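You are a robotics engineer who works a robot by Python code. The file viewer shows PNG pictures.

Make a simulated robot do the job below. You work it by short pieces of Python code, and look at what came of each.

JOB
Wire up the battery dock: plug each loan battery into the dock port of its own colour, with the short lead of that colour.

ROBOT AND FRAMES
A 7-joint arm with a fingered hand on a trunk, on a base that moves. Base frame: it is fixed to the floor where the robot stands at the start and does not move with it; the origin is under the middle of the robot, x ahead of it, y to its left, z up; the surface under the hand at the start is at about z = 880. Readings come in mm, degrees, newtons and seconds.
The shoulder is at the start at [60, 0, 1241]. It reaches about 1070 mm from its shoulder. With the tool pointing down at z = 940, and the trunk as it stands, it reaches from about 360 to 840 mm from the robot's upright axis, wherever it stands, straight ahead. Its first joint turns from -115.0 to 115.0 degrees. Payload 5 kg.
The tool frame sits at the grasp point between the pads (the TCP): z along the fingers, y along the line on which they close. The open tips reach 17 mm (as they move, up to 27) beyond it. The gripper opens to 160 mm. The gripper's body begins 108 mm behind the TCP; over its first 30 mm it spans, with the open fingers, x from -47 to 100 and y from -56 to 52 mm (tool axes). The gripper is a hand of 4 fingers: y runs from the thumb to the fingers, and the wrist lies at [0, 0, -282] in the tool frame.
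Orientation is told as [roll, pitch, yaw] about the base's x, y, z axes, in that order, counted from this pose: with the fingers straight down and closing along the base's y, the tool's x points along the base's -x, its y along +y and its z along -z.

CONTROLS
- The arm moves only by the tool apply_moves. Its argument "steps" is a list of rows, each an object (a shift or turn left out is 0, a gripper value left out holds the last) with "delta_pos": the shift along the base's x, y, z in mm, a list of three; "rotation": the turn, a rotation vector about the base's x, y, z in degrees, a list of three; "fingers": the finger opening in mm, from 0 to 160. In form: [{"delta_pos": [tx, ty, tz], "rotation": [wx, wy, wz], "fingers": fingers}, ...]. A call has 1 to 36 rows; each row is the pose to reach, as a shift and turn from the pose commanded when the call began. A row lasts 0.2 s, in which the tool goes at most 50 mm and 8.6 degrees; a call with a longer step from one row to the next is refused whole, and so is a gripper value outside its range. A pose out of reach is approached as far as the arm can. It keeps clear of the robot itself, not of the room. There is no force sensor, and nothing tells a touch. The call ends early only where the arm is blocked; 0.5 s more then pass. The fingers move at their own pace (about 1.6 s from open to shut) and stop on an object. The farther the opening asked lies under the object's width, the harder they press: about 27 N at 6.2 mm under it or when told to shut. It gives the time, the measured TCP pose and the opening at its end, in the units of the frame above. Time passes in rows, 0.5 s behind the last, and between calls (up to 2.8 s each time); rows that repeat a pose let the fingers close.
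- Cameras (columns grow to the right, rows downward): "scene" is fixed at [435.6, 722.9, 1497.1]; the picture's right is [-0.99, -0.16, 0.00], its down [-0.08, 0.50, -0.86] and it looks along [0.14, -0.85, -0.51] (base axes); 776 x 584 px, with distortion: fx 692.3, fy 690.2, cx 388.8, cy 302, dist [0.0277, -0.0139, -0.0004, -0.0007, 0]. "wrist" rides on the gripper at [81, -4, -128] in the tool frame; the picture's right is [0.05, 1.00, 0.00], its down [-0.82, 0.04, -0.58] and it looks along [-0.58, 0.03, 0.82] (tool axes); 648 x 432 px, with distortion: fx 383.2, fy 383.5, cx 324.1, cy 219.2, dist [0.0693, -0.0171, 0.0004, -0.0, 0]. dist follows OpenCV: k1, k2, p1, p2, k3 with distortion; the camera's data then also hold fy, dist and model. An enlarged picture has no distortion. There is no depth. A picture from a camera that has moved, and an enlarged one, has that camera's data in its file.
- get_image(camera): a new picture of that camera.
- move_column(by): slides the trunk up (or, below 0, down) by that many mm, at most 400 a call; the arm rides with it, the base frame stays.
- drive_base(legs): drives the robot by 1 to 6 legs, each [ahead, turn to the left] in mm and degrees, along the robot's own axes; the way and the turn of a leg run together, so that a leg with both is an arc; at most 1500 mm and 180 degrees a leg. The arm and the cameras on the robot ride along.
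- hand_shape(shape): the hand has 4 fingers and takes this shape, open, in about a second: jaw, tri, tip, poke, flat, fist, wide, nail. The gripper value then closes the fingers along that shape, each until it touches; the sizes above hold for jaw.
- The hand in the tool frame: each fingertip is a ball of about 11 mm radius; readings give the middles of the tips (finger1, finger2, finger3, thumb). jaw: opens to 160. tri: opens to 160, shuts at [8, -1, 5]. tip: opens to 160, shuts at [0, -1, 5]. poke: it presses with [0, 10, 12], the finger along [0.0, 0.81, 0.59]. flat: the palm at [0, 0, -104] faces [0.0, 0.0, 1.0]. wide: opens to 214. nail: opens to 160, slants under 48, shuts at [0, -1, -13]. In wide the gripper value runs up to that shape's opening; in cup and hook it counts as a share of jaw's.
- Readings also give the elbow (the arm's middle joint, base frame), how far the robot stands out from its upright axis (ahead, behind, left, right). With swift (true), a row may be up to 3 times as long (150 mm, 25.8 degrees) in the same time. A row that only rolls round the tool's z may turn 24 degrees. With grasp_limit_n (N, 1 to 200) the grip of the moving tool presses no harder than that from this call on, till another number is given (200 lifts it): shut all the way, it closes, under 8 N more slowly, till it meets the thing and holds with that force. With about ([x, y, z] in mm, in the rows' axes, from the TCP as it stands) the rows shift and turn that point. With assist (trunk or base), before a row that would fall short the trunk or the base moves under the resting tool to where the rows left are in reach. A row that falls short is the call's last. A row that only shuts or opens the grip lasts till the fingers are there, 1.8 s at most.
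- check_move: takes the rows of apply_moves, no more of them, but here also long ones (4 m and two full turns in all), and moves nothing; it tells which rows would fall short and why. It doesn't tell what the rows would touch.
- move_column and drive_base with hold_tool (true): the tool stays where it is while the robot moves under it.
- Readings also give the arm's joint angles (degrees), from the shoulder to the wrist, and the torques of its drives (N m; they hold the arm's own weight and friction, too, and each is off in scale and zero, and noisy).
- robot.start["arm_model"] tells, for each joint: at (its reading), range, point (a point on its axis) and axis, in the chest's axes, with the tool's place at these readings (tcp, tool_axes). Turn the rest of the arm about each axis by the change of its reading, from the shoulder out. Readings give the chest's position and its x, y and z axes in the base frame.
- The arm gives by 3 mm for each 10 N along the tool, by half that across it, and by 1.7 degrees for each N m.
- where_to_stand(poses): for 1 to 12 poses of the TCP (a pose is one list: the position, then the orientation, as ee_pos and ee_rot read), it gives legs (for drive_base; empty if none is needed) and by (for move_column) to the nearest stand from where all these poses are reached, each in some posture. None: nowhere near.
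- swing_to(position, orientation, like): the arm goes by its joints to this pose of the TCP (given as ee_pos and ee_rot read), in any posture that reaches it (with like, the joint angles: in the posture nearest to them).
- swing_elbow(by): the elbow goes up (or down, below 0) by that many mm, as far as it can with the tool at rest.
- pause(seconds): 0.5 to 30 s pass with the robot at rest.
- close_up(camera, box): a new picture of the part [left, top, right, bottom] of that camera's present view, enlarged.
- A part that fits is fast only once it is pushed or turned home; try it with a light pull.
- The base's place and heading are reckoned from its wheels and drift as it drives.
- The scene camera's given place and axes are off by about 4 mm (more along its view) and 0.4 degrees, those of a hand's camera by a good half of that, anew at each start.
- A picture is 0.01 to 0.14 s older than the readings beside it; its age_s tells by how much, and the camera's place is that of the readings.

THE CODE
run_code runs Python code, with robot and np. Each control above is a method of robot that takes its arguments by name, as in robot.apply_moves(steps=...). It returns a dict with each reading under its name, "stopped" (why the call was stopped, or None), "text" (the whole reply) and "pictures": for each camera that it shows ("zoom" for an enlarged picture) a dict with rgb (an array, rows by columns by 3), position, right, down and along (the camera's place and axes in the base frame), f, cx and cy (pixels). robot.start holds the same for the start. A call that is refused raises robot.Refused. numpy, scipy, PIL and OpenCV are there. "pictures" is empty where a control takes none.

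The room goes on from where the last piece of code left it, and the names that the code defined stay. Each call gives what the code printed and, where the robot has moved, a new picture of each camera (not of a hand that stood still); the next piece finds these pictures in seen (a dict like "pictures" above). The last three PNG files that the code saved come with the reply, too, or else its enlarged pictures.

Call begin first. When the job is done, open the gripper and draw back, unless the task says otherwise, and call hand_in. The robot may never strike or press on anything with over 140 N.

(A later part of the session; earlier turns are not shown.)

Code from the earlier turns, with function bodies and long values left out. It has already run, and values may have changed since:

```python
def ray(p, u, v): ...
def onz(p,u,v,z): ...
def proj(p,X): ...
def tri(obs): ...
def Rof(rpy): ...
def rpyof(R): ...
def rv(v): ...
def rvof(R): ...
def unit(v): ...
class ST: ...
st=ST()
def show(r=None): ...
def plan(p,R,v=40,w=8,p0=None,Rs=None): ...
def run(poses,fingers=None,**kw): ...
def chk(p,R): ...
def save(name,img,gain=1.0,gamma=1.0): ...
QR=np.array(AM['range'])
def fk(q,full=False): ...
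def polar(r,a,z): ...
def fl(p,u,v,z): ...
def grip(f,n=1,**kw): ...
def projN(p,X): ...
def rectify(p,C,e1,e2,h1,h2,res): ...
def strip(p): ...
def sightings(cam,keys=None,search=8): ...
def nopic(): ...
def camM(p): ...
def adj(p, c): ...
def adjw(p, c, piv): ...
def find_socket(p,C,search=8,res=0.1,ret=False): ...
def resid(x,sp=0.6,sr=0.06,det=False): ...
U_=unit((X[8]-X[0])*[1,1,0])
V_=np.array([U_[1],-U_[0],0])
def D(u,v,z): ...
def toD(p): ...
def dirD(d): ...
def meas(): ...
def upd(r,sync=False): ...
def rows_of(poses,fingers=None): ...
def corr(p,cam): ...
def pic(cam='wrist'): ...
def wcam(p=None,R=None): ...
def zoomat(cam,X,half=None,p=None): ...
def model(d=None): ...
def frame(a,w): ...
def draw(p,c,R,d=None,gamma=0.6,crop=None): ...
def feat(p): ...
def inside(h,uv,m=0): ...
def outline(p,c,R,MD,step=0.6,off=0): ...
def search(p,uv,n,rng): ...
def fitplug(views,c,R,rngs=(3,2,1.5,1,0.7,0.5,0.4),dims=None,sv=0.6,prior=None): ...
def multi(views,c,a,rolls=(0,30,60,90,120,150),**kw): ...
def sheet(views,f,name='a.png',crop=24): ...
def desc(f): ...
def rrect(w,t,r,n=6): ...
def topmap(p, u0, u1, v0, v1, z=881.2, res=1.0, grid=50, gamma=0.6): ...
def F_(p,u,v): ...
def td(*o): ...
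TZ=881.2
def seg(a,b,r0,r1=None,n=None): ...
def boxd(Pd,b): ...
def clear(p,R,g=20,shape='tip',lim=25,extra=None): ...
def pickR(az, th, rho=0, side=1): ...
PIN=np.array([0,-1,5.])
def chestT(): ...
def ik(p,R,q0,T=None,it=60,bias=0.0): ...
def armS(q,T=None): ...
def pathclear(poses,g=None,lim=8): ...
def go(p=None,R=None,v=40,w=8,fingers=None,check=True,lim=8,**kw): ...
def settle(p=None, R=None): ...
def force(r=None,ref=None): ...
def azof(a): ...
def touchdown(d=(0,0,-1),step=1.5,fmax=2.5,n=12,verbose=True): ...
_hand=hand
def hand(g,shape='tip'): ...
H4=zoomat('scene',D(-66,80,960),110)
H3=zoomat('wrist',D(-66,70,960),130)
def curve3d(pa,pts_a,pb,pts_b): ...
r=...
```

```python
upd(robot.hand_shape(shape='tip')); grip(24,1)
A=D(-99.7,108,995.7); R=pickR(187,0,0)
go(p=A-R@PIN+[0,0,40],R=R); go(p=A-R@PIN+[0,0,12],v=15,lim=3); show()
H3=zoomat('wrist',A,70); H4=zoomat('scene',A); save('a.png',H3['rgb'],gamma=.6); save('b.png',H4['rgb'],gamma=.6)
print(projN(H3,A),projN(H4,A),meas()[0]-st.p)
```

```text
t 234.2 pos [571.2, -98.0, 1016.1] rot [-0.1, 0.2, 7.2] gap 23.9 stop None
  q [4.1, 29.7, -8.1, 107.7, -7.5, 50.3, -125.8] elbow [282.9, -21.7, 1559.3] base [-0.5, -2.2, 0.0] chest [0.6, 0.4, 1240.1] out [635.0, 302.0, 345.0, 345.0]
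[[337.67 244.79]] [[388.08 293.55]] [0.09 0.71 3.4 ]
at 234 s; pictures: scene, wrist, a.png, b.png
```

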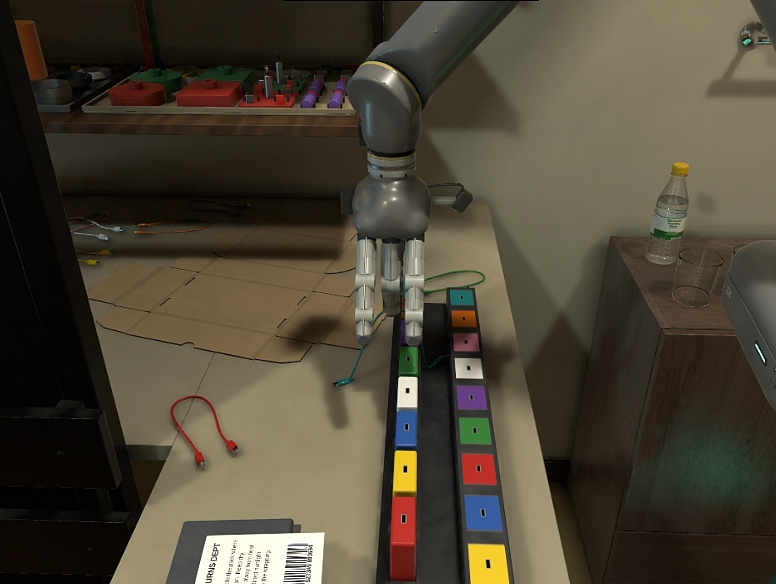

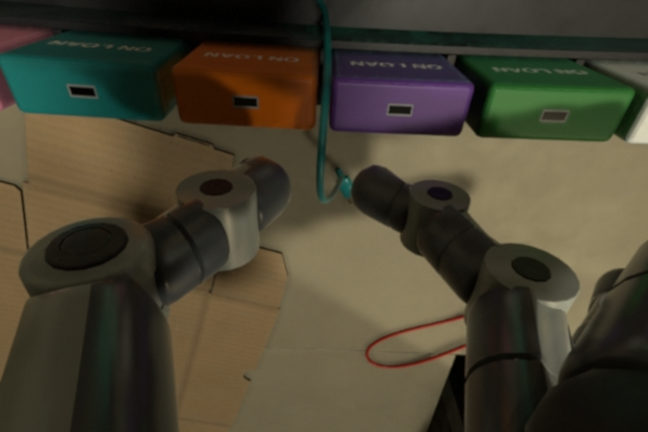

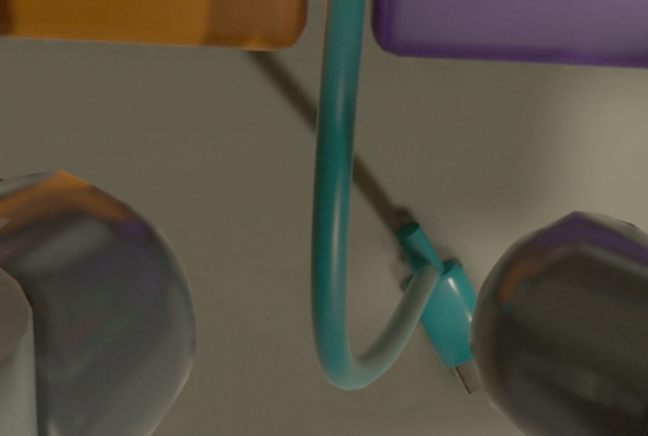

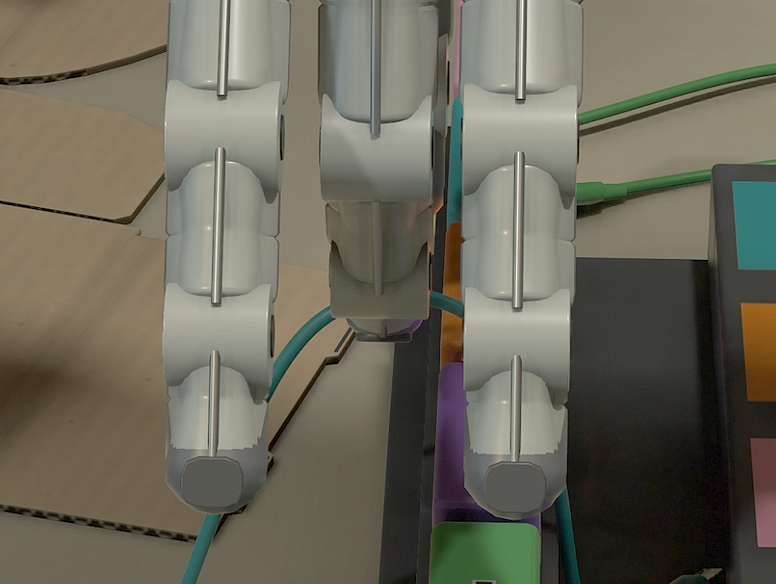

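```python
def goto(p,R=None,v=10,**kw):
    # like go, but p is the wanted true place: the present offset of measured to commanded is taken off
    return go(p=np.array(p)+(st.p-meas()[0]),R=R,v=v,**kw)
goto(A-R@PIN+[0,0,-0.5],check=False); print(meas()[0]-(A-R@PIN))
r=grip(0,1,grasp_limit_n=4); print(r['finger_gap'],r['fingertips'])
go(p=st.p+[0,0,30],v=8,check=False); print(st.last['finger_gap'],st.last['fingertips'])
go(p=st.p+[0,0,120],v=20,check=False); print(st.last['finger_gap'],st.last['fingertips'])
H4=zoomat('scene',st.p+[0,0,-60],120); save('b.png',H4['rgb'],gamma=.6)
```

```text
[-1.21  1.71 -1.4 ]
0.0 [[30.1, 124.7, -13.8], [-0.5, 10.0, 7.4], [-30.0, 125.3, -13.7], [-0.3, -13.9, 6.6]]
0.0 [[29.8, 105.0, -0.9], [-0.5, 10.0, 7.4], [-30.1, 104.3, -1.0], [-0.3, -13.9, 6.6]]
0.0 [[29.8, 105.0, -0.9], [-0.5, 10.0, 7.4], [-30.1, 104.3, -1.0], [-0.3, -13.9, 6.6]]
at 241 s; pictures: scene, wrist, b.png
```

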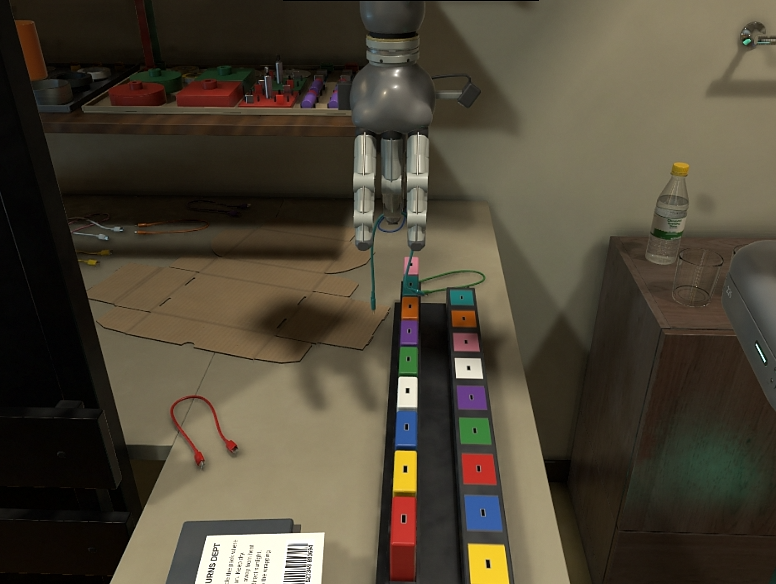

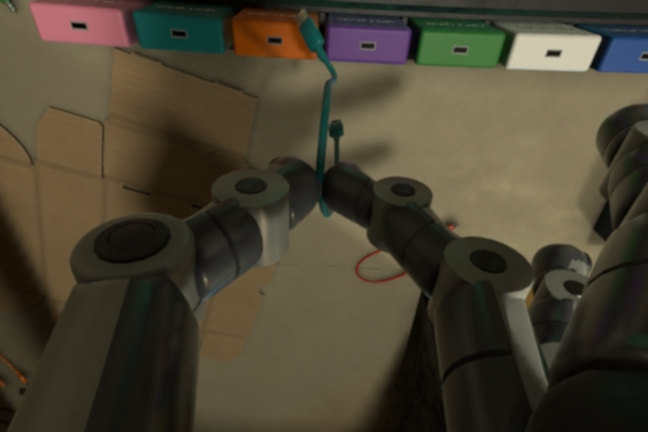

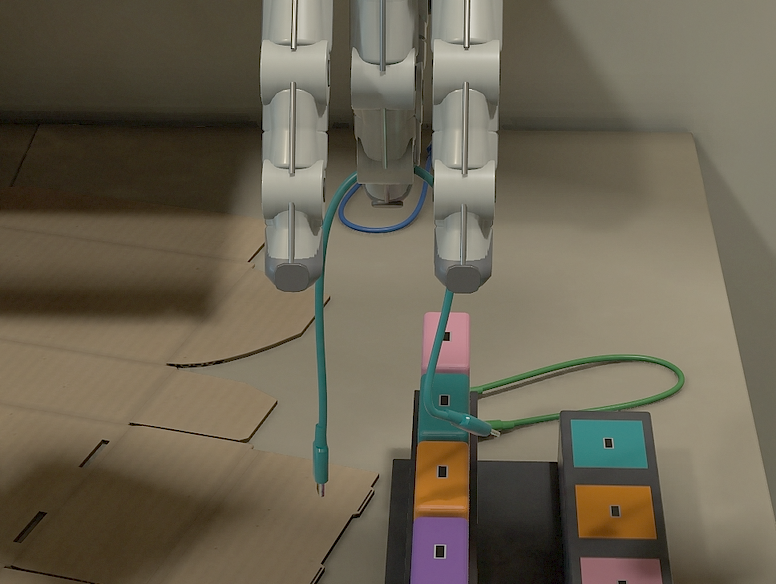

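```python
W=pic()
print('A tip',td((H4,500,433),(W,302,11)),'A kink',td((H4,432,410),(W,334,75)),'B tip',td((H4,320,495),(W,337,121)), toD(meas()[0]))
go(p=D(0,200,1170),v=25); go(p=D(190,243,1170),v=25)
W=pic(); save('a.png',topmap(W,150,420,100,390,z=951,res=0.5))
H4=zoomat('scene',st.p+[0,0,-90],110); save('b.png',H4['rgb'],gamma=.6)
```

```text
A tip (array([-110.55,   60.28, 1014.06]), [1.32, 1.32]) A kink (array([ -89.68,   89.69, 1036.83]), [1.47, 1.47]) B tip (array([-83.77, 135.24, 996.77]), [0.55, 0.55]) [ -96.52  107.56 1149.3 ]
at 247 s; pictures: scene, wrist, a.png, b.png
```

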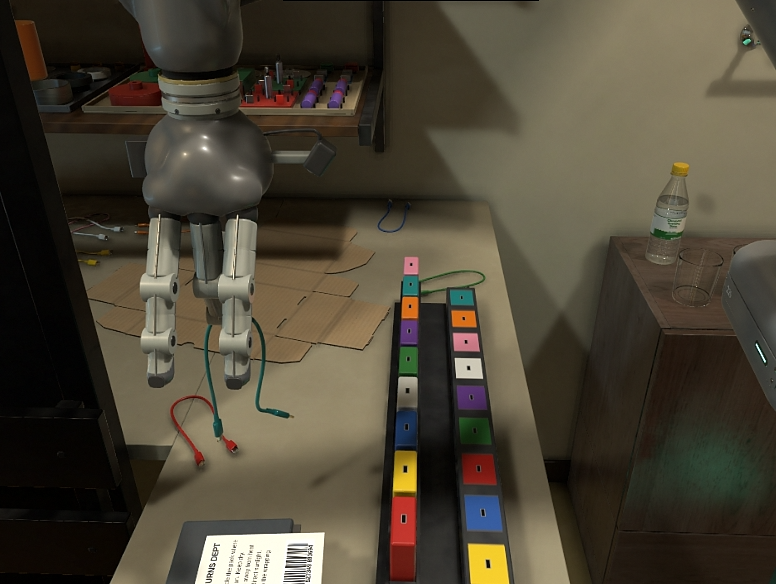

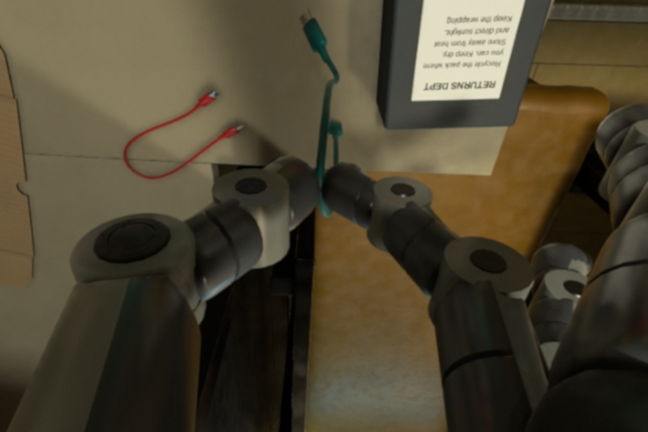

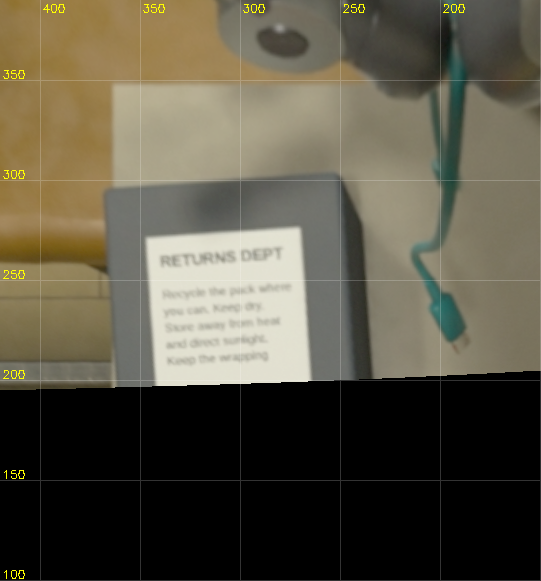

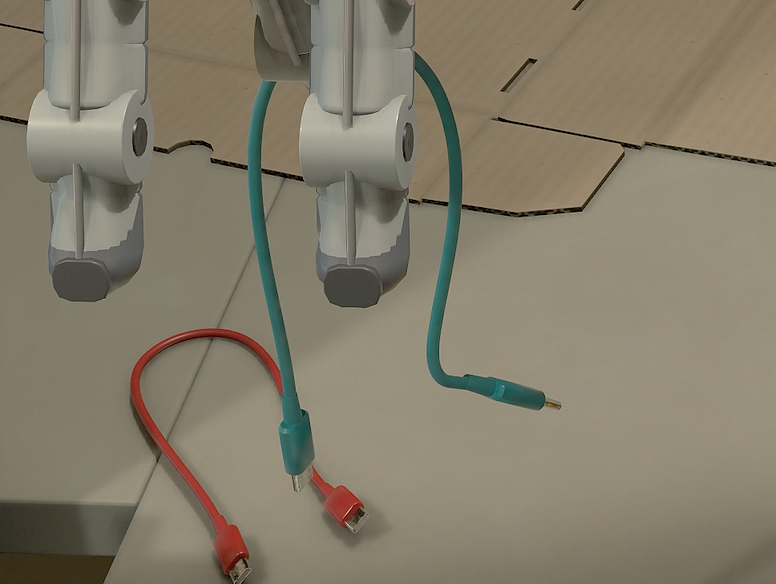

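```python
go(p=D(225,243,1085),v=20); go(p=D(275,243,1050),v=12); go(p=D(320,243,1000),v=12); go(p=D(340,243,975),v=10,lim=1); show(); print(st.last['fingertips'])
H4=zoomat('scene',D(230,243,940),90); save('b.png',H4['rgb'],gamma=.6)
```

```text
t 253.2 pos [652.3, 352.3, 976.7] rot [-0.2, -0.2, 7.1] gap 0.0 stop None
  q [-32.1, 54.0, -2.2, 68.6, -16.7, 67.3, -85.6] elbow [346.5, 175.2, 1437.4] base [-0.5, -2.2, 0.0] chest [-0.7, -1.1, 1239.0] out [708.0, 302.0, 476.0, 345.0]
[[29.8, 105.0, -0.9], [-0.5, 10.0, 7.4], [-30.1, 104.3, -1.0], [-0.3, -13.9, 6.6]]
at 253 s; pictures: scene, wrist, b.png
```

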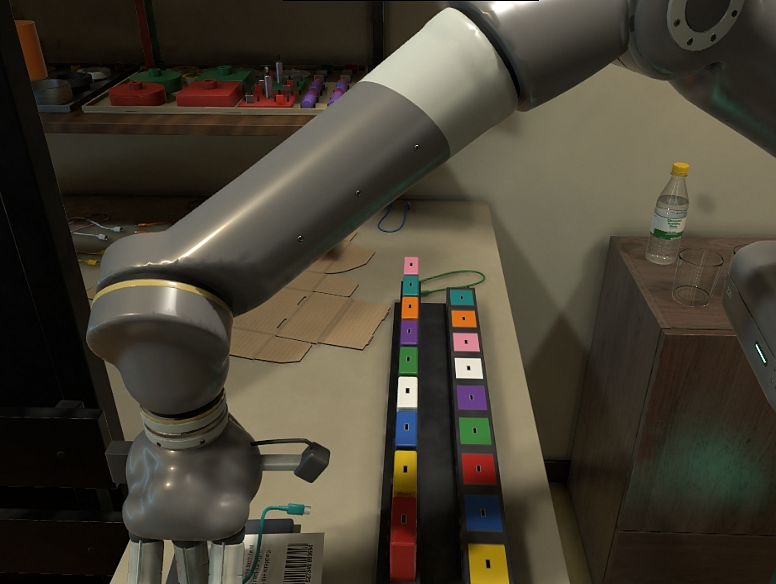

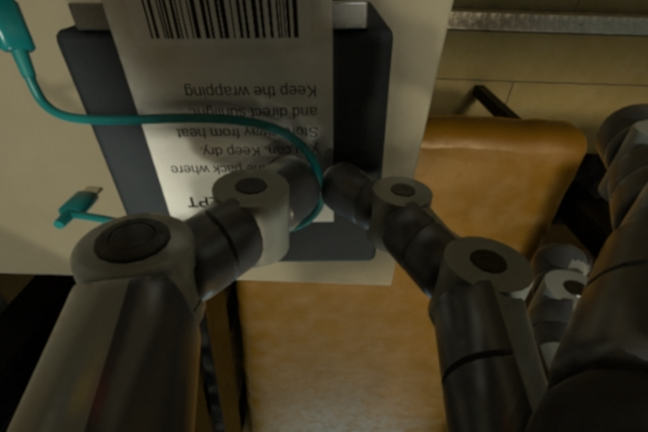

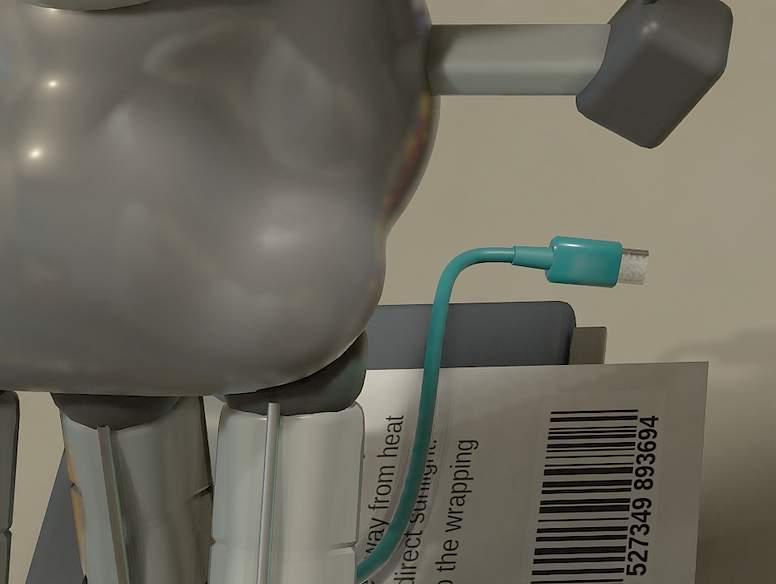

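```python
go(p=D(340,243,972),v=10,check=False); r=grip(16,2); go(p=st.p+[0,0,60],v=15,check=False); go(p=D(230,240,1090),fingers=100)
W=pic(); H3=zoomat('wrist',D(260,235,950),160); save('a.png',H3['rgb'],gamma=.6)
go(p=D(100,200,1130))
H4=zoomat('scene',D(230,243,940),90); save('b.png',H4['rgb'],gamma=.6)
```

```text
at 260 s; pictures: scene, wrist, a.png, b.png
```

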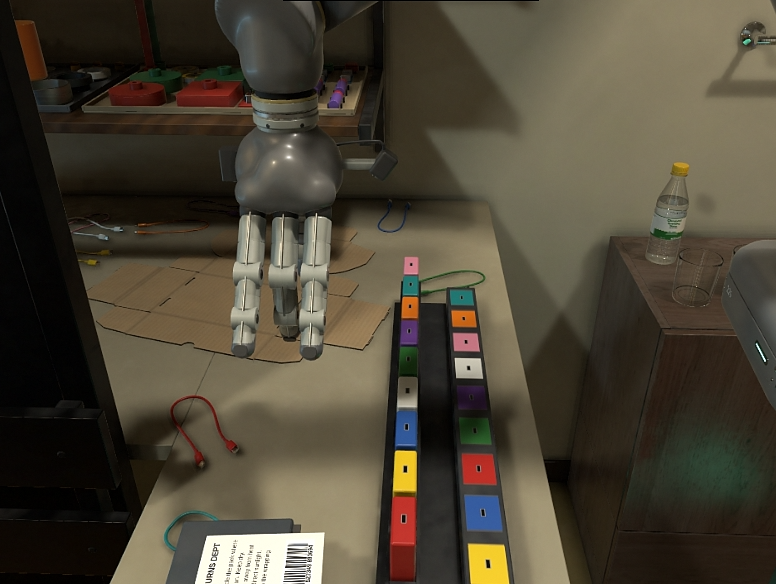

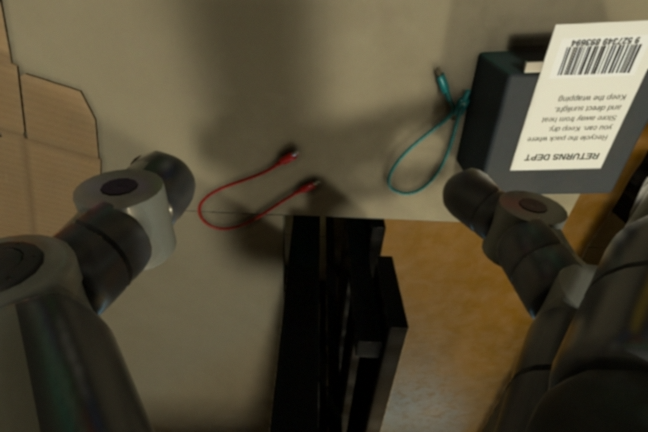

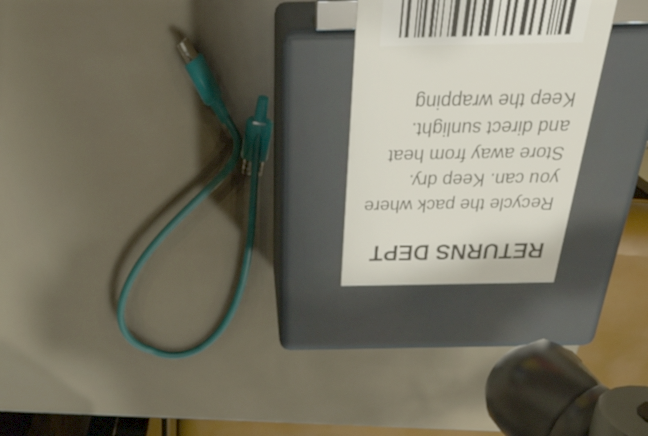

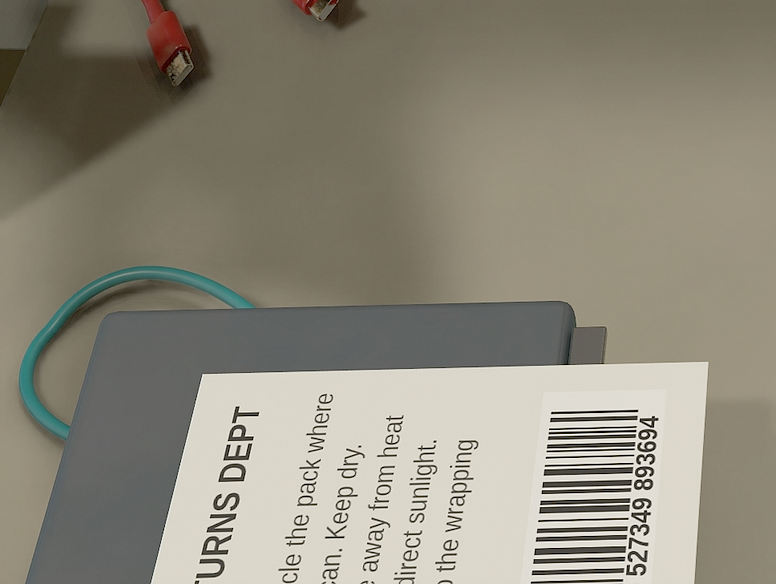

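```python
go(p=D(200,240,1060),R=pickR(187,0,0)); W=pic()
H3=zoomat('wrist',D(225,225,890),70); save('a.png',H3['rgb'],gamma=.5)
go(p=D(190,235,1060),R=pickR(250,0,0)); 
H5=zoomat('wrist',D(225,225,890),70); save('b.png',H5['rgb'],gamma=.5)
save('c.png',topmap(W,100,300,150,390,z=885,res=0.4))
```

```text
at 263 s; pictures: scene, wrist, a.png, b.png, c.png
```

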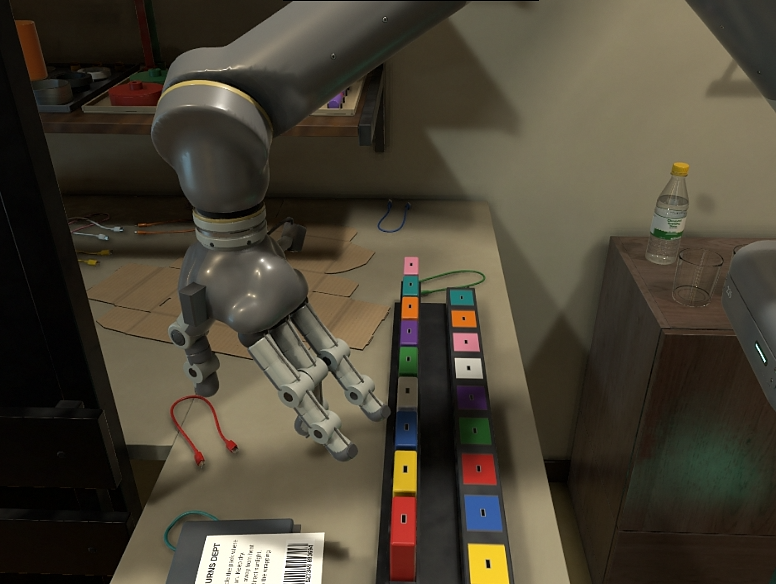

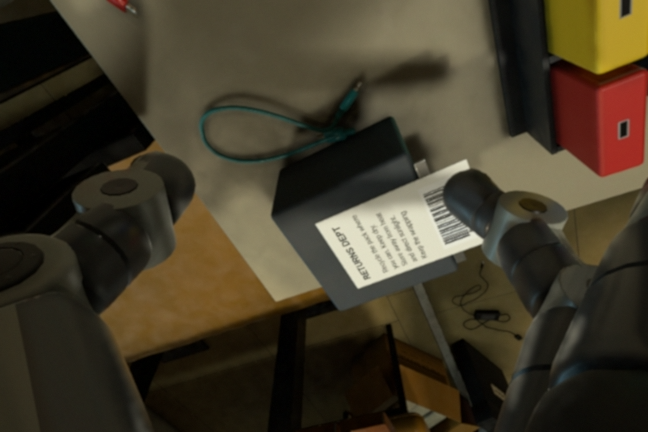

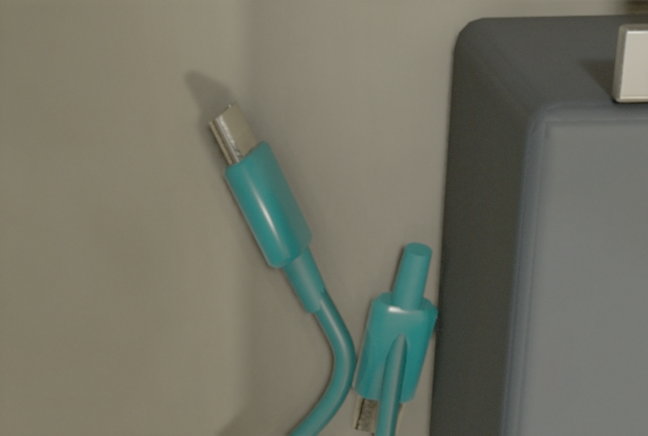

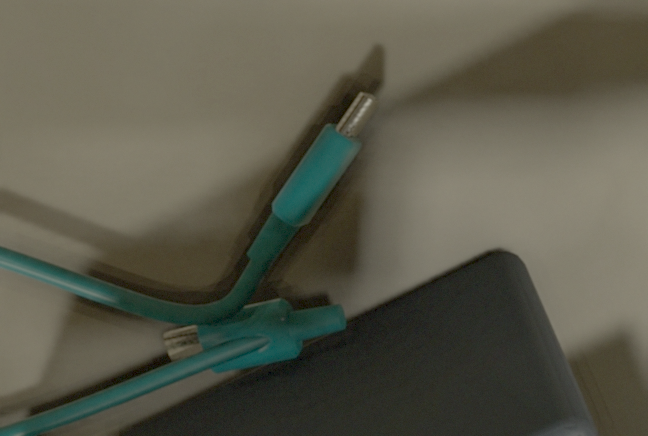

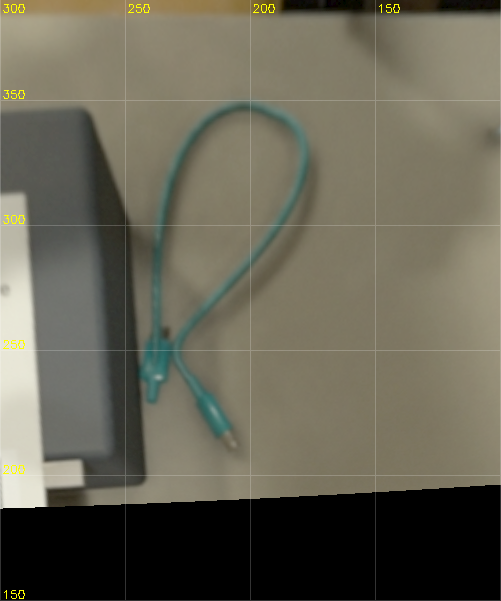

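```python
def fit2(obs_front,obs_rear,views,**kw):
    c0,e0=tri(obs_front); c1,e1=tri(obs_rear); print('init',toD(c0),e0,toD(c1),e1)
    res=multi(views,c0,c0-c1,**kw); 
    for f in res[:3]: print(desc(f))
    return res[0]
f=fit2([(H3,246,156),(H5,346,133)],[(H3,291,258),(H5,287,217)],[H3,H5]); sheet([H3,H5],f)
```

```text
init [210.37 215.31 893.7 ] [0.07, 0.07] [218.36 229.17 897.07] [0.04, 0.04]
c [640.37 221.92 888.3 ] D [210.97 216.19 888.3 ] az -140.6 el -5.3 roll 74.7 score 0.62
c [640.56 222.31 886.57] D [211.34 216.43 886.57] az -140.9 el -6.8 roll 74.6 score 0.57
c [640.46 222.22 886.82] D [211.25 216.32 886.82] az -141.1 el -7.7 roll 74.8 score 0.56
at 263 s; pictures: a.png
```

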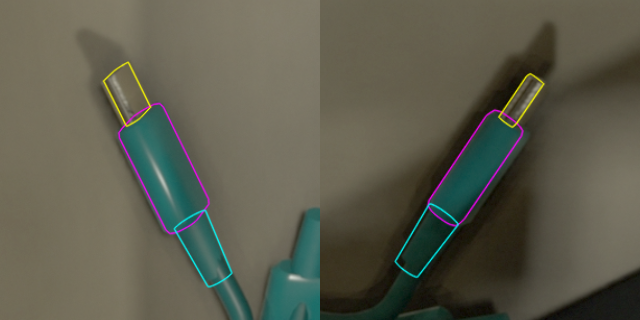

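```python
def azD(du,dv): return azof(U_*du+V_*dv)
C=D(187,297,TZ); az=azD(-0.55,0.83)
R=pickR(az,0,3); print(az,rpyof(R),dirD(R[:,1]))
go(p=D(170,270,1030),R=pickR(300,0,0),fingers=20); upd(robot.hand_shape(shape='nail')); grip(14,1)
print(clear(C-R@[0,-1,0],R,14,'nail'))
go(p=C+[0,0,120],R=R); go(p=C+[0,0,30],v=25,lim=3); show()
H3=zoomat('wrist',C,100); save('a.png',H3['rgb'],gamma=.6); print(projN(H3,C+[0,0,2]))
```

```text
-26.46192941389729 [  3.     0.   153.54] [-0.83 -0.55  0.05]
!! stopped None err 15.12872977230549 15.201308007151434
clock: 264.7
ee_pos: [687.9, 195.1, 1037.6]
ee_rot: [0.0, -0.2, 104.8]
finger_gap: 22.6
shape: tip
fingertips: [[30.4, 120.7, -11.2], [-0.3, 20.6, 5.9], [-30.0, 120.4, -11.9], [0.0, -25.0, 3.9]]
joint angles: [18.5, 64.8, 67.9, 76.5, -86.4, 91.1, -172.5]
joint torques: [0.4, -27.39, 12.04, -5.68, 0.23, 0.1, 0.05]
elbow: [410.7, -77.2, 1395.3]
out of reach, approached as far as the arm can: row 6 (row 6: joint 7 at its end (1 is at the shoulder); short by 9.0 mm and 8.0 degrees)
joints allow a turn about the tool's z of: [350.0, 0.0]
trunk travel left (down, up): [-850.0, 140.0]
robot x, y, heading: [-0.5, -2.2, 0.0]
stands out: [769.0, 302.0, 345.0, 345.0]
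chest position: [-0.0, -0.0, 1241.1]
chest axes: [[1.0, -0.0001, 0.0], [0.0001, 1.0, -0.0004], [0.0, 0.0004, 1.0]]
Traceback (most recent call last):
  File "code46", line 5, in <module>
    go(p=D(170,270,1030),R=pickR(300,0,0),fingers=20); upd(robot.hand_shape(shape='nail')); grip(14,1)
    ~~^^^^^^^^^^^^^^^^^^^^^^^^^^^^^^^^^^^^^^^^^^^^^^^
  File "code27", line 34, in go
    return run(P,fingers,**kw)
  File "code4", line 40, in run
    upd(r,True); raise RuntimeError('move fell short')
                 ^^^^^^^^^^^^^^^^^^^^^^^^^^^^^^^^^^^^^
RuntimeError: move fell short
at 265 s; pictures: scene, wrist
```

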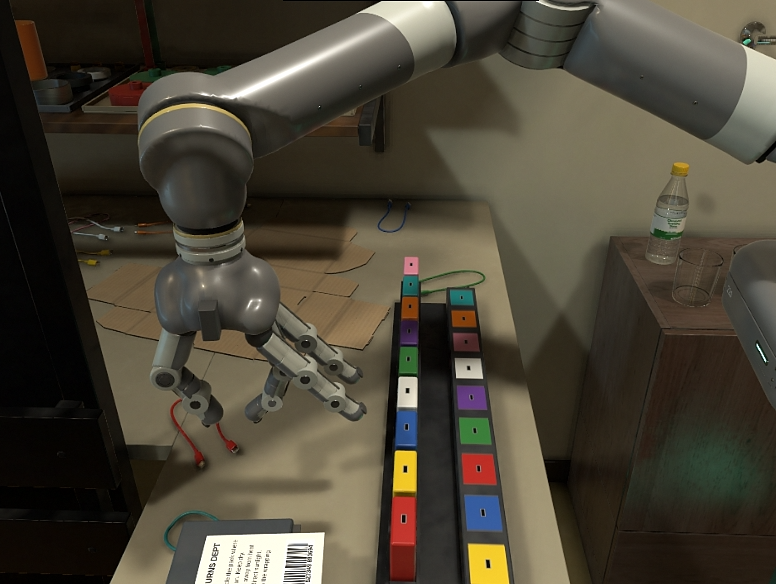

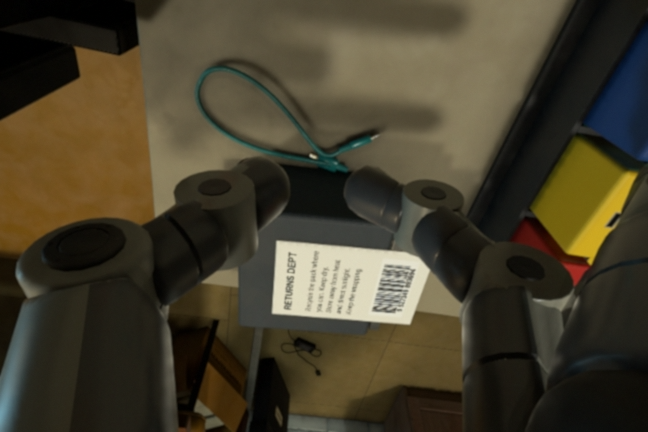

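```python
def plan_tw(p,R,wind=0,v=40,w=8):
    z0=st.R[:,2]; z1=R[:,2]; ax=np.cross(z0,z1); s=np.linalg.norm(ax); sw=np.degrees(np.arctan2(s,z0@z1))*(ax/s if s>1e-9 else ax)
    tw=rvof((rv(sw)@st.R).T@R)[2]+360*wind; d=np.array(p,float)-st.p
    n=int(max(1,np.ceil(np.linalg.norm(d)/v-1e-6),np.ceil((np.hypot(np.linalg.norm(sw),tw)*1.02)/w-1e-6)))
    return [(st.p+d*i/n, rv(sw*i/n)@st.R@rv([0,0,tw*i/n])) for i in range(1,n+1)],tw
QFREE=QR.copy()
def predict(poses):
    global QR
    keep=QR; QR=keep.copy(); QR[6]=[-1000,1000]
    try:
        q=st.last['joint angles']; Q=[]; E=[]
        for p,R in poses: q,e=ik(p,R,q); Q.append(q); E.append(e)
    finally: QR=keep
    return np.array(Q),max(E)
def go(p=None,R=None,v=40,w=8,fingers=None,check=True,lim=8,wind=None,**kw):
    p=st.p if p is None else np.array(p,float); R=st.R if R is None else R
    P,tw=plan_tw(p,R,wind or 0,v,w)
    if wind is None and len(P)>2:
        Q,e=predict(P)
        if abs(Q[-1,6])>186:
            P,tw=plan_tw(p,R,-int(np.sign(tw)) if abs(tw)>20 else 0,v,w); print('long way round',round(tw))
    if check:
        wc=pathclear(P,max(fingers or 0,st.last['finger_gap']),lim)
        if wc: raise RuntimeError(f'path not clear: {wc}')
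    if len(P)>2:
        t=robot.check_move(steps=rows_of(P[:36]))['text']
        if 'every row is in reach' not in t: raise RuntimeError('check_move: '+t[:600])
    return run(P,fingers,**kw)
go(p=D(100,200,1060),R=pickR(200,0,0)); show()
go(p=D(120,220,1060),R=R); show()
upd(robot.hand_shape(shape='nail')); grip(14,1)
print(clear(C-R@[0,-1,0],R,14,'nail'))
go(p=C+[0,0,120],R=R); go(p=C+[0,0,30],v=25,lim=3); show()
H3=zoomat('wrist',C,100); save('a.png',H3['rgb'],gamma=.6); print(projN(H3,C+[0,0,2]))
```

```text
t 267.4 pos [636.4, 108.1, 1061.7] rot [0.0, -0.1, 19.9] gap 21.1 stop None
  q [33.8, 57.2, 70.9, 92.9, -81.4, 85.9, -86.9] elbow [355.4, -156.4, 1441.4] base [-0.5, -2.2, 0.0] chest [0.5, 0.0, 1242.5] out [696.0, 302.0, 345.0, 345.0]
long way round 226
Traceback (most recent call last):
  File "code47", line 31, in <module>
    go(p=D(120,220,1060),R=R); show()
    ~~^^^^^^^^^^^^^^^^^^^^^^^
  File "code47", line 28, in go
    if 'every row is in reach' not in t: raise RuntimeError('check_move: '+t[:600])
                                         ^^^^^^^^^^^^^^^^^^^^^^^^^^^^^^^^^^^^^^^^^^
RuntimeError: check_move: would fall short: row 24, 25, 26, 27, 28, 29 (row 24: joint 7 at its end (1 is at the shoulder); short by 2.0 mm and 89.0 degrees; another posture of the arm reaches the last pose; with assist the robot looks for a place from which the rows are in reach)
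fingertips at the last pose, as now bent (base frame): [[629.0, 13.0, 1076.0], [645.0, 112.0, 1057.0], [573.0, 35.0, 1081.0], [664.0, 150.0, 1057.0]]
at 267 s; pictures: scene, wrist
```

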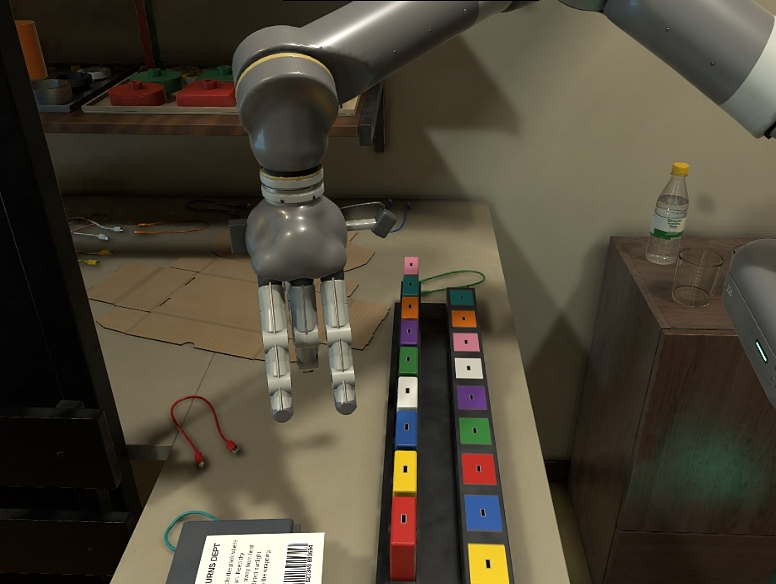

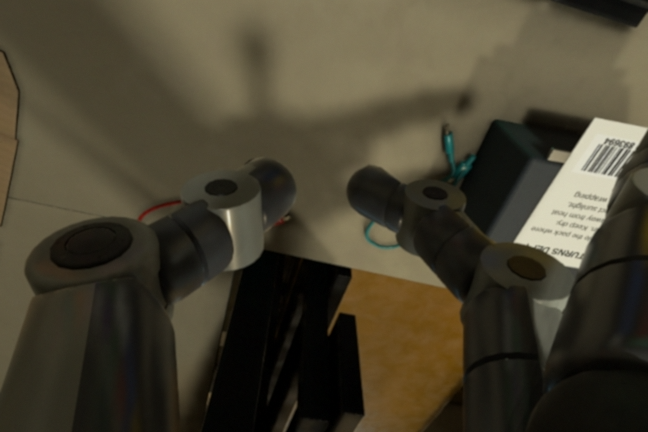

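```python
def elbow_up(by=300):
    r=upd(robot.swing_elbow(by=by)); print('elbow',r['elbow'],r['joint angles'],meas()[0]-st.p)
elbow_up()
go(p=D(120,220,1060),R=R); show()
upd(robot.hand_shape(shape='nail')); grip(14,1)
print(clear(C-R@[0,-1,0],R,14,'nail'))
go(p=C+[0,0,120],R=R); go(p=C+[0,0,30],v=25,lim=3); show()
H3=zoomat('wrist',C,100); save('a.png',H3['rgb'],gamma=.6); print(projN(H3,C+[0,0,2]))
```

```text
elbow [314.5, -13.8, 1537.7] [6.9, 35.4, 24.1, 92.6, -34.5, 65.2, -105.1] [-2.75 -0.2   3.  ]
long way round 226
Traceback (most recent call last):
  File "code48", line 5, in <module>
    go(p=D(120,220,1060),R=R); show()
    ~~^^^^^^^^^^^^^^^^^^^^^^^
  File "code47", line 28, in go
    if 'every row is in reach' not in t: raise RuntimeError('check_move: '+t[:600])
                                         ^^^^^^^^^^^^^^^^^^^^^^^^^^^^^^^^^^^^^^^^^^
RuntimeError: check_move: would fall short: row 24, 25, 26, 27, 28, 29 (row 24: joint 7 at its end (1 is at the shoulder); short by 2.0 mm and 89.0 degrees; another posture of the arm reaches the last pose; with assist the robot looks for a place from which the rows are in reach)
fingertips at the last pose, as now bent (base frame): [[628.0, 11.0, 1078.0], [645.0, 112.0, 1057.0], [573.0, 35.0, 1081.0], [664.0, 150.0, 1057.0]]
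at 269 s; pictures: scene, wrist
```

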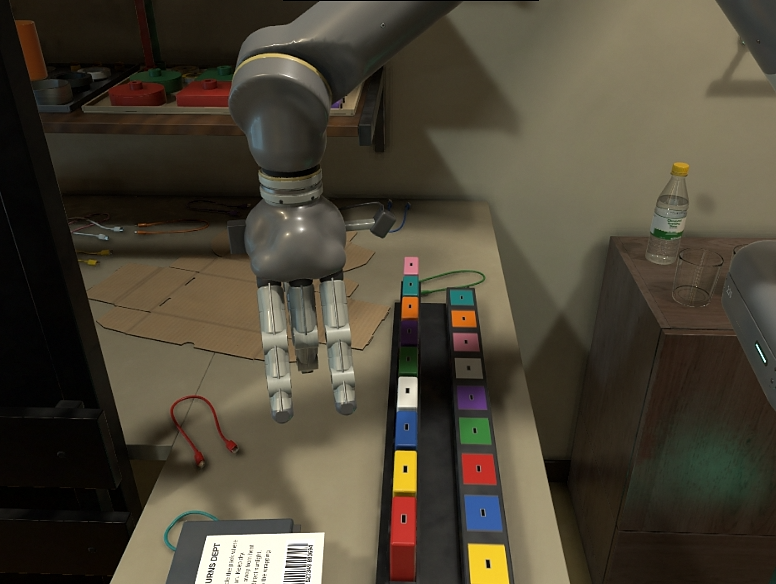

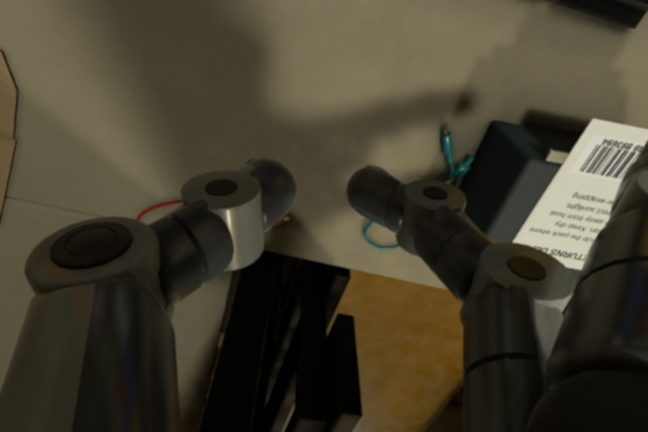

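```python
def rows_of(poses,fingers=None):
    rows=[]; prev=np.zeros(3)
    for p,R in poses:
        w=st.oR.T@rvof(R@st.R.T); n=np.linalg.norm(w)
        if n>1e-6:
            w2=w/n*(n-360)
            if np.linalg.norm(w2-prev)<np.linalg.norm(w-prev): w=w2
        prev=w
        row={'delta_pos':[float(x) for x in st.oR.T@(p-st.p)],'rotation':[float(x) for x in w]}
        if fingers is not None: row['fingers']=float(fingers)
        rows.append(row)
    return rows
def run(poses,fingers=None,tol=8,**kw):
    i=0
    while i<len(poses):
        ch=[]
        for ps in poses[i:i+36]:
            if ch and np.linalg.norm(rvof(ps[1]@st.R.T))>160: break
            ch.append(ps)
        i+=len(ch)
        r=robot.apply_moves(steps=rows_of(ch,fingers),**kw); upd(r)
        st.p,st.R=np.array(ch[-1][0],float),ch[-1][1]
        pm,Rm=meas(); e=np.linalg.norm(pm-st.p); ea=np.linalg.norm(rvof(Rm@st.R.T))
        if r['stopped'] or e>tol or ea>5 or 'out of reach' in r['text']:
            print('!! stopped',r['stopped'],'err',e,ea); print(r['text'])
            upd(r,True); raise RuntimeError('move fell short')
    return r
st.p=meas()[0]
go(p=D(120,220,1060),R=R); show()
upd(robot.hand_shape(shape='nail')); grip(14,1)
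print(clear(C-R@[0,-1,0],R,14,'nail'))
go(p=C+[0,0,120],R=R); go(p=C+[0,0,30],v=25,lim=3); show()
H3=zoomat('wrist',C,100); save('a.png',H3['rgb'],gamma=.6); print(projN(H3,C+[0,0,2]))
```

```text
long way round 226
t 276.1 pos [657.0, 131.7, 1059.3] rot [3.1, 0.3, 153.5] gap 21.1 stop None
  q [-31.8, 40.6, -26.9, 85.2, -2.8, 70.9, 98.6] elbow [305.5, 131.4, 1510.8] base [-0.5, -2.2, 0.0] chest [0.4, 0.3, 1241.3] out [762.0, 302.0, 345.0, 345.0]
[(1.0, 'thumb', 'table'), (2.9, 'finger', 'table'), (7.7, 'cam', 'panel'), (7.9, 'outer', 'table'), (8.4, 'thumb', 'box')]
Traceback (most recent call last):
  File "code49", line 33, in <module>
    go(p=C+[0,0,120],R=R); go(p=C+[0,0,30],v=25,lim=3); show()
    ~~^^^^^^^^^^^^^^^^^^^
  File "code47", line 25, in go
    if wc: raise RuntimeError(f'path not clear: {wc}')
           ^^^^^^^^^^^^^^^^^^^^^^^^^^^^^^^^^^^^^^^^^^^
RuntimeError: path not clear: {('cam', 'panel'): 7.2}
at 280 s; pictures: scene, wrist
```

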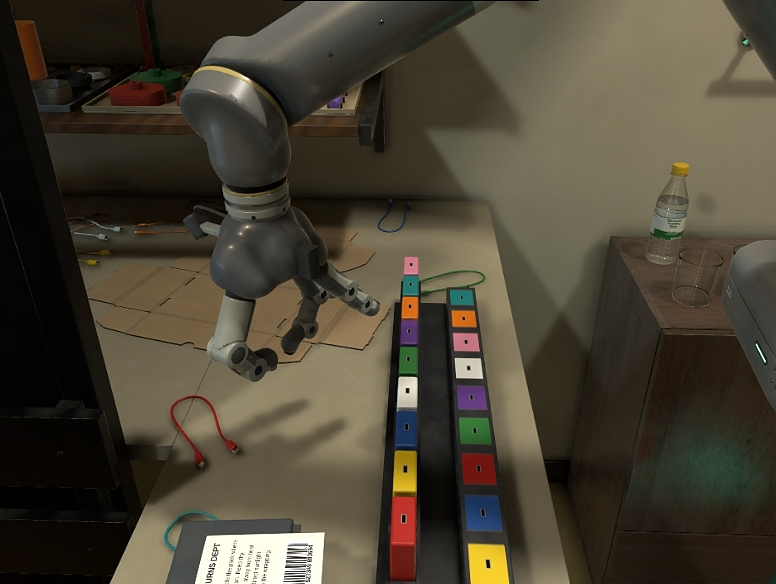

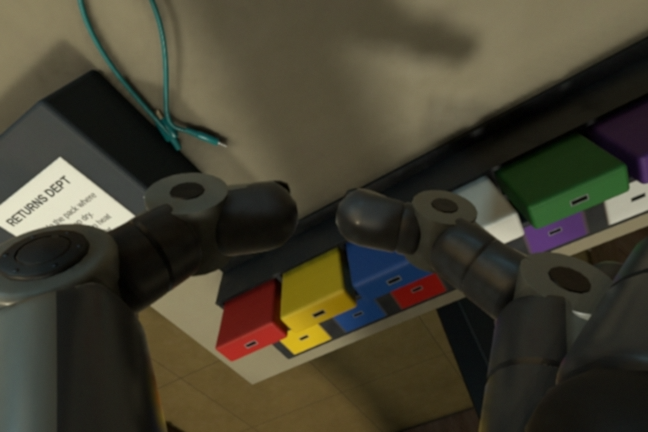

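```python
grip(14,1,grasp_limit_n=20)
R=pickR(-38,0,3); C=D(189,293,TZ); print(clear(C-R@[0,-1,0],R,14,'nail'))
go(p=C+[0,0,120],R=R); go(p=C+[0,0,30],v=25,lim=3); show()
H3=zoomat('wrist',C,100); save('a.png',H3['rgb'],gamma=.6); print(projN(H3,C+[0,0,2]))
```

```text
[(1.0, 'thumb', 'table'), (2.9, 'finger', 'table'), (10.1, 'outer', 'table'), (15.4, 'thumb', 'box'), (21.1, 'cam', 'panel')]
t 283.0 pos [719.6, 205.6, 909.4] rot [2.9, 0.0, 142.0] gap 13.1 stop None
  q [-31.2, 64.5, -25.2, 63.9, 5.7, 69.2, 114.4] elbow [380.9, 173.5, 1373.2] base [-0.5, -2.2, 0.0] chest [0.2, 0.1, 1241.4] out [817.0, 302.0, 345.0, 345.0]
[[321.32 242.51]]
at 283 s; pictures: scene, wrist, a.png
```

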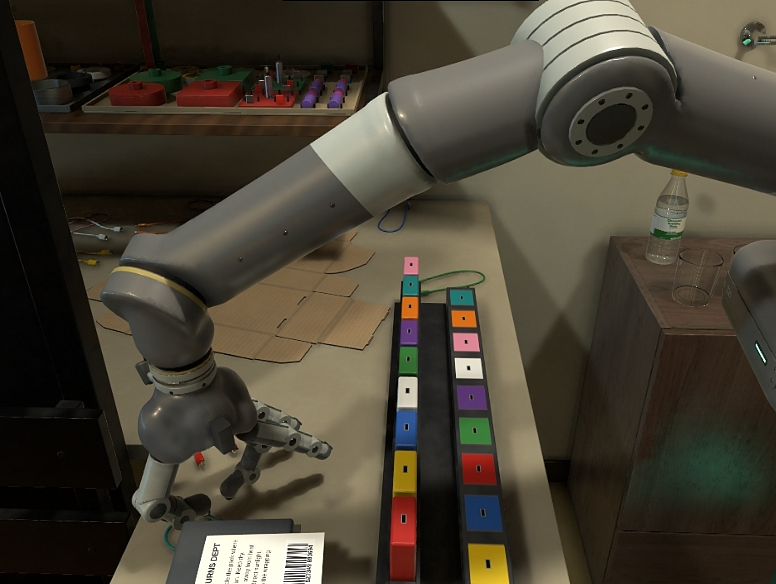

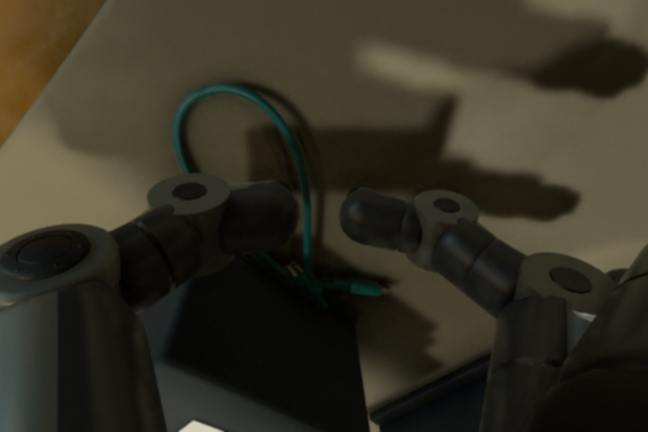

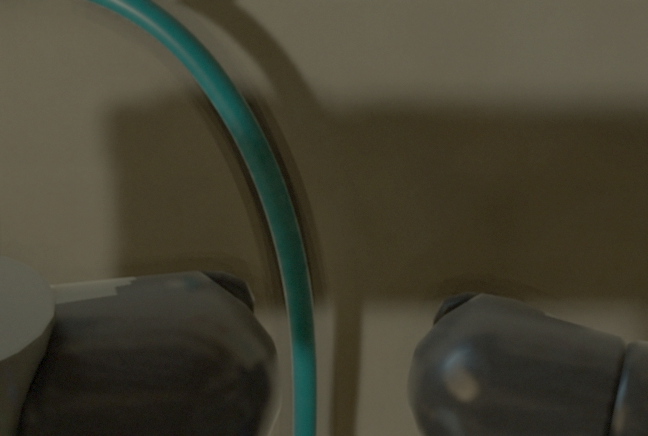

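```python
C=onz(H3,291,242,TZ+3); C[2]=TZ; R=pickR(-38,0,0); print(toD(C))
goto(C-R@[0,-1,0]+[0,0,15],R,check=False); goto(C-R@[0,-1,0]+[0,0,2],R,check=False); touchdown(fmax=1.5,n=5)
r=grip(0,2,grasp_limit_n=10); print(r['finger_gap'],r['fingertips'])
H3=zoomat('wrist',C,70); save('a.png',H3['rgb'],gamma=.5)
run(plan(st.p+[0,0,24],st.R,v=8)); print(st.last['finger_gap'],st.last['fingertips'])
H3=zoomat('wrist',st.p,70); save('b.png',H3['rgb'],gamma=.5)
```

```text
[191.62 296.36 881.2 ]
  td 1.5 moved 3.5 F [ 0.65  0.33 -1.31]
  td 3.0 moved 6.0 F [ 1.19  0.37 -1.44]
  td 4.5 moved 7.3 F [ 0.82  0.4  -1.14]
  td 6.0 moved 8.2 F [ 2.    0.28 -0.59]
  td 7.5 moved 10.0 F [0.66 0.08 2.98]
0.6 [[30.3, 124.2, -14.9], [0.5, 10.1, -12.4], [-30.4, 125.3, -15.0], [-0.5, -12.7, -14.1]]
0.0 [[30.0, 102.1, 0.9], [0.2, 7.9, -13.0], [-30.0, 101.3, 2.1], [0.8, -11.2, -15.1]]
at 290 s; pictures: scene, wrist, a.png, b.png
```

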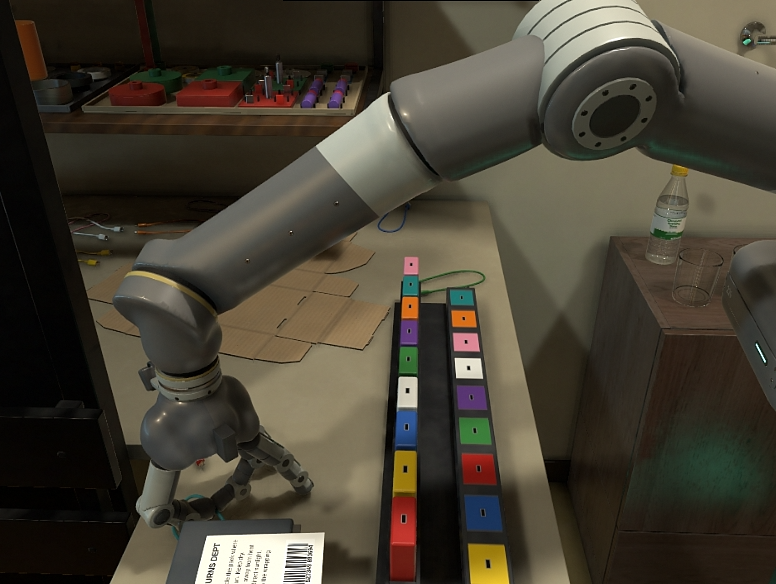

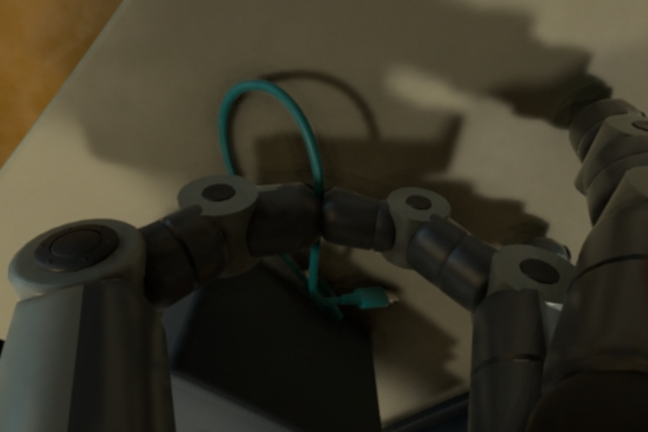

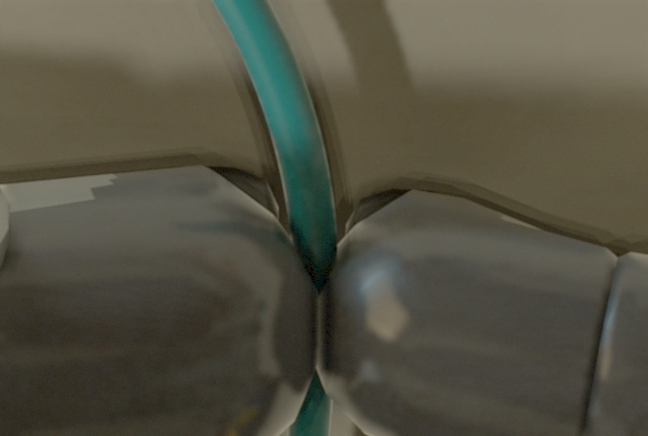

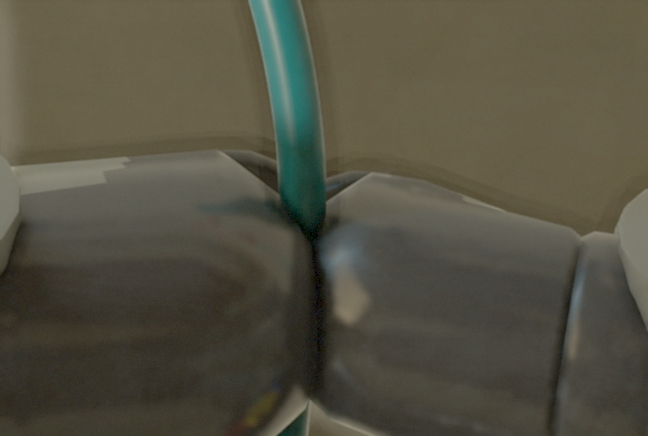

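```python
go(p=D(160,270,990),v=15,check=False); go(p=D(130,240,1140),v=25); go(p=D(130,230,1150),R=pickR(187,0,0),w=8); show(); print(st.last['fingertips'])
W=pic(); H4=zoomat('scene',st.p+[0,0,-90],120); save('b.png',H4['rgb'],gamma=.6)
```

```text
long way round -225
t 302.3 pos [665.8, 142.4, 1147.4] rot [0.0, 0.0, 7.0] gap 0.0 stop None
  q [-2.0, 33.9, 16.7, 79.5, -33.0, 80.4, -100.1] elbow [308.1, 19.1, 1542.3] base [-0.5, -2.2, 0.0] chest [0.5, 0.1, 1241.3] out [719.0, 302.0, 345.0, 345.0]
[[29.6, 95.7, 5.7], [-0.4, 6.7, -11.1], [-30.5, 95.1, 3.9], [0.3, -11.0, -13.3]]
at 303 s; pictures: scene, wrist, b.png
```

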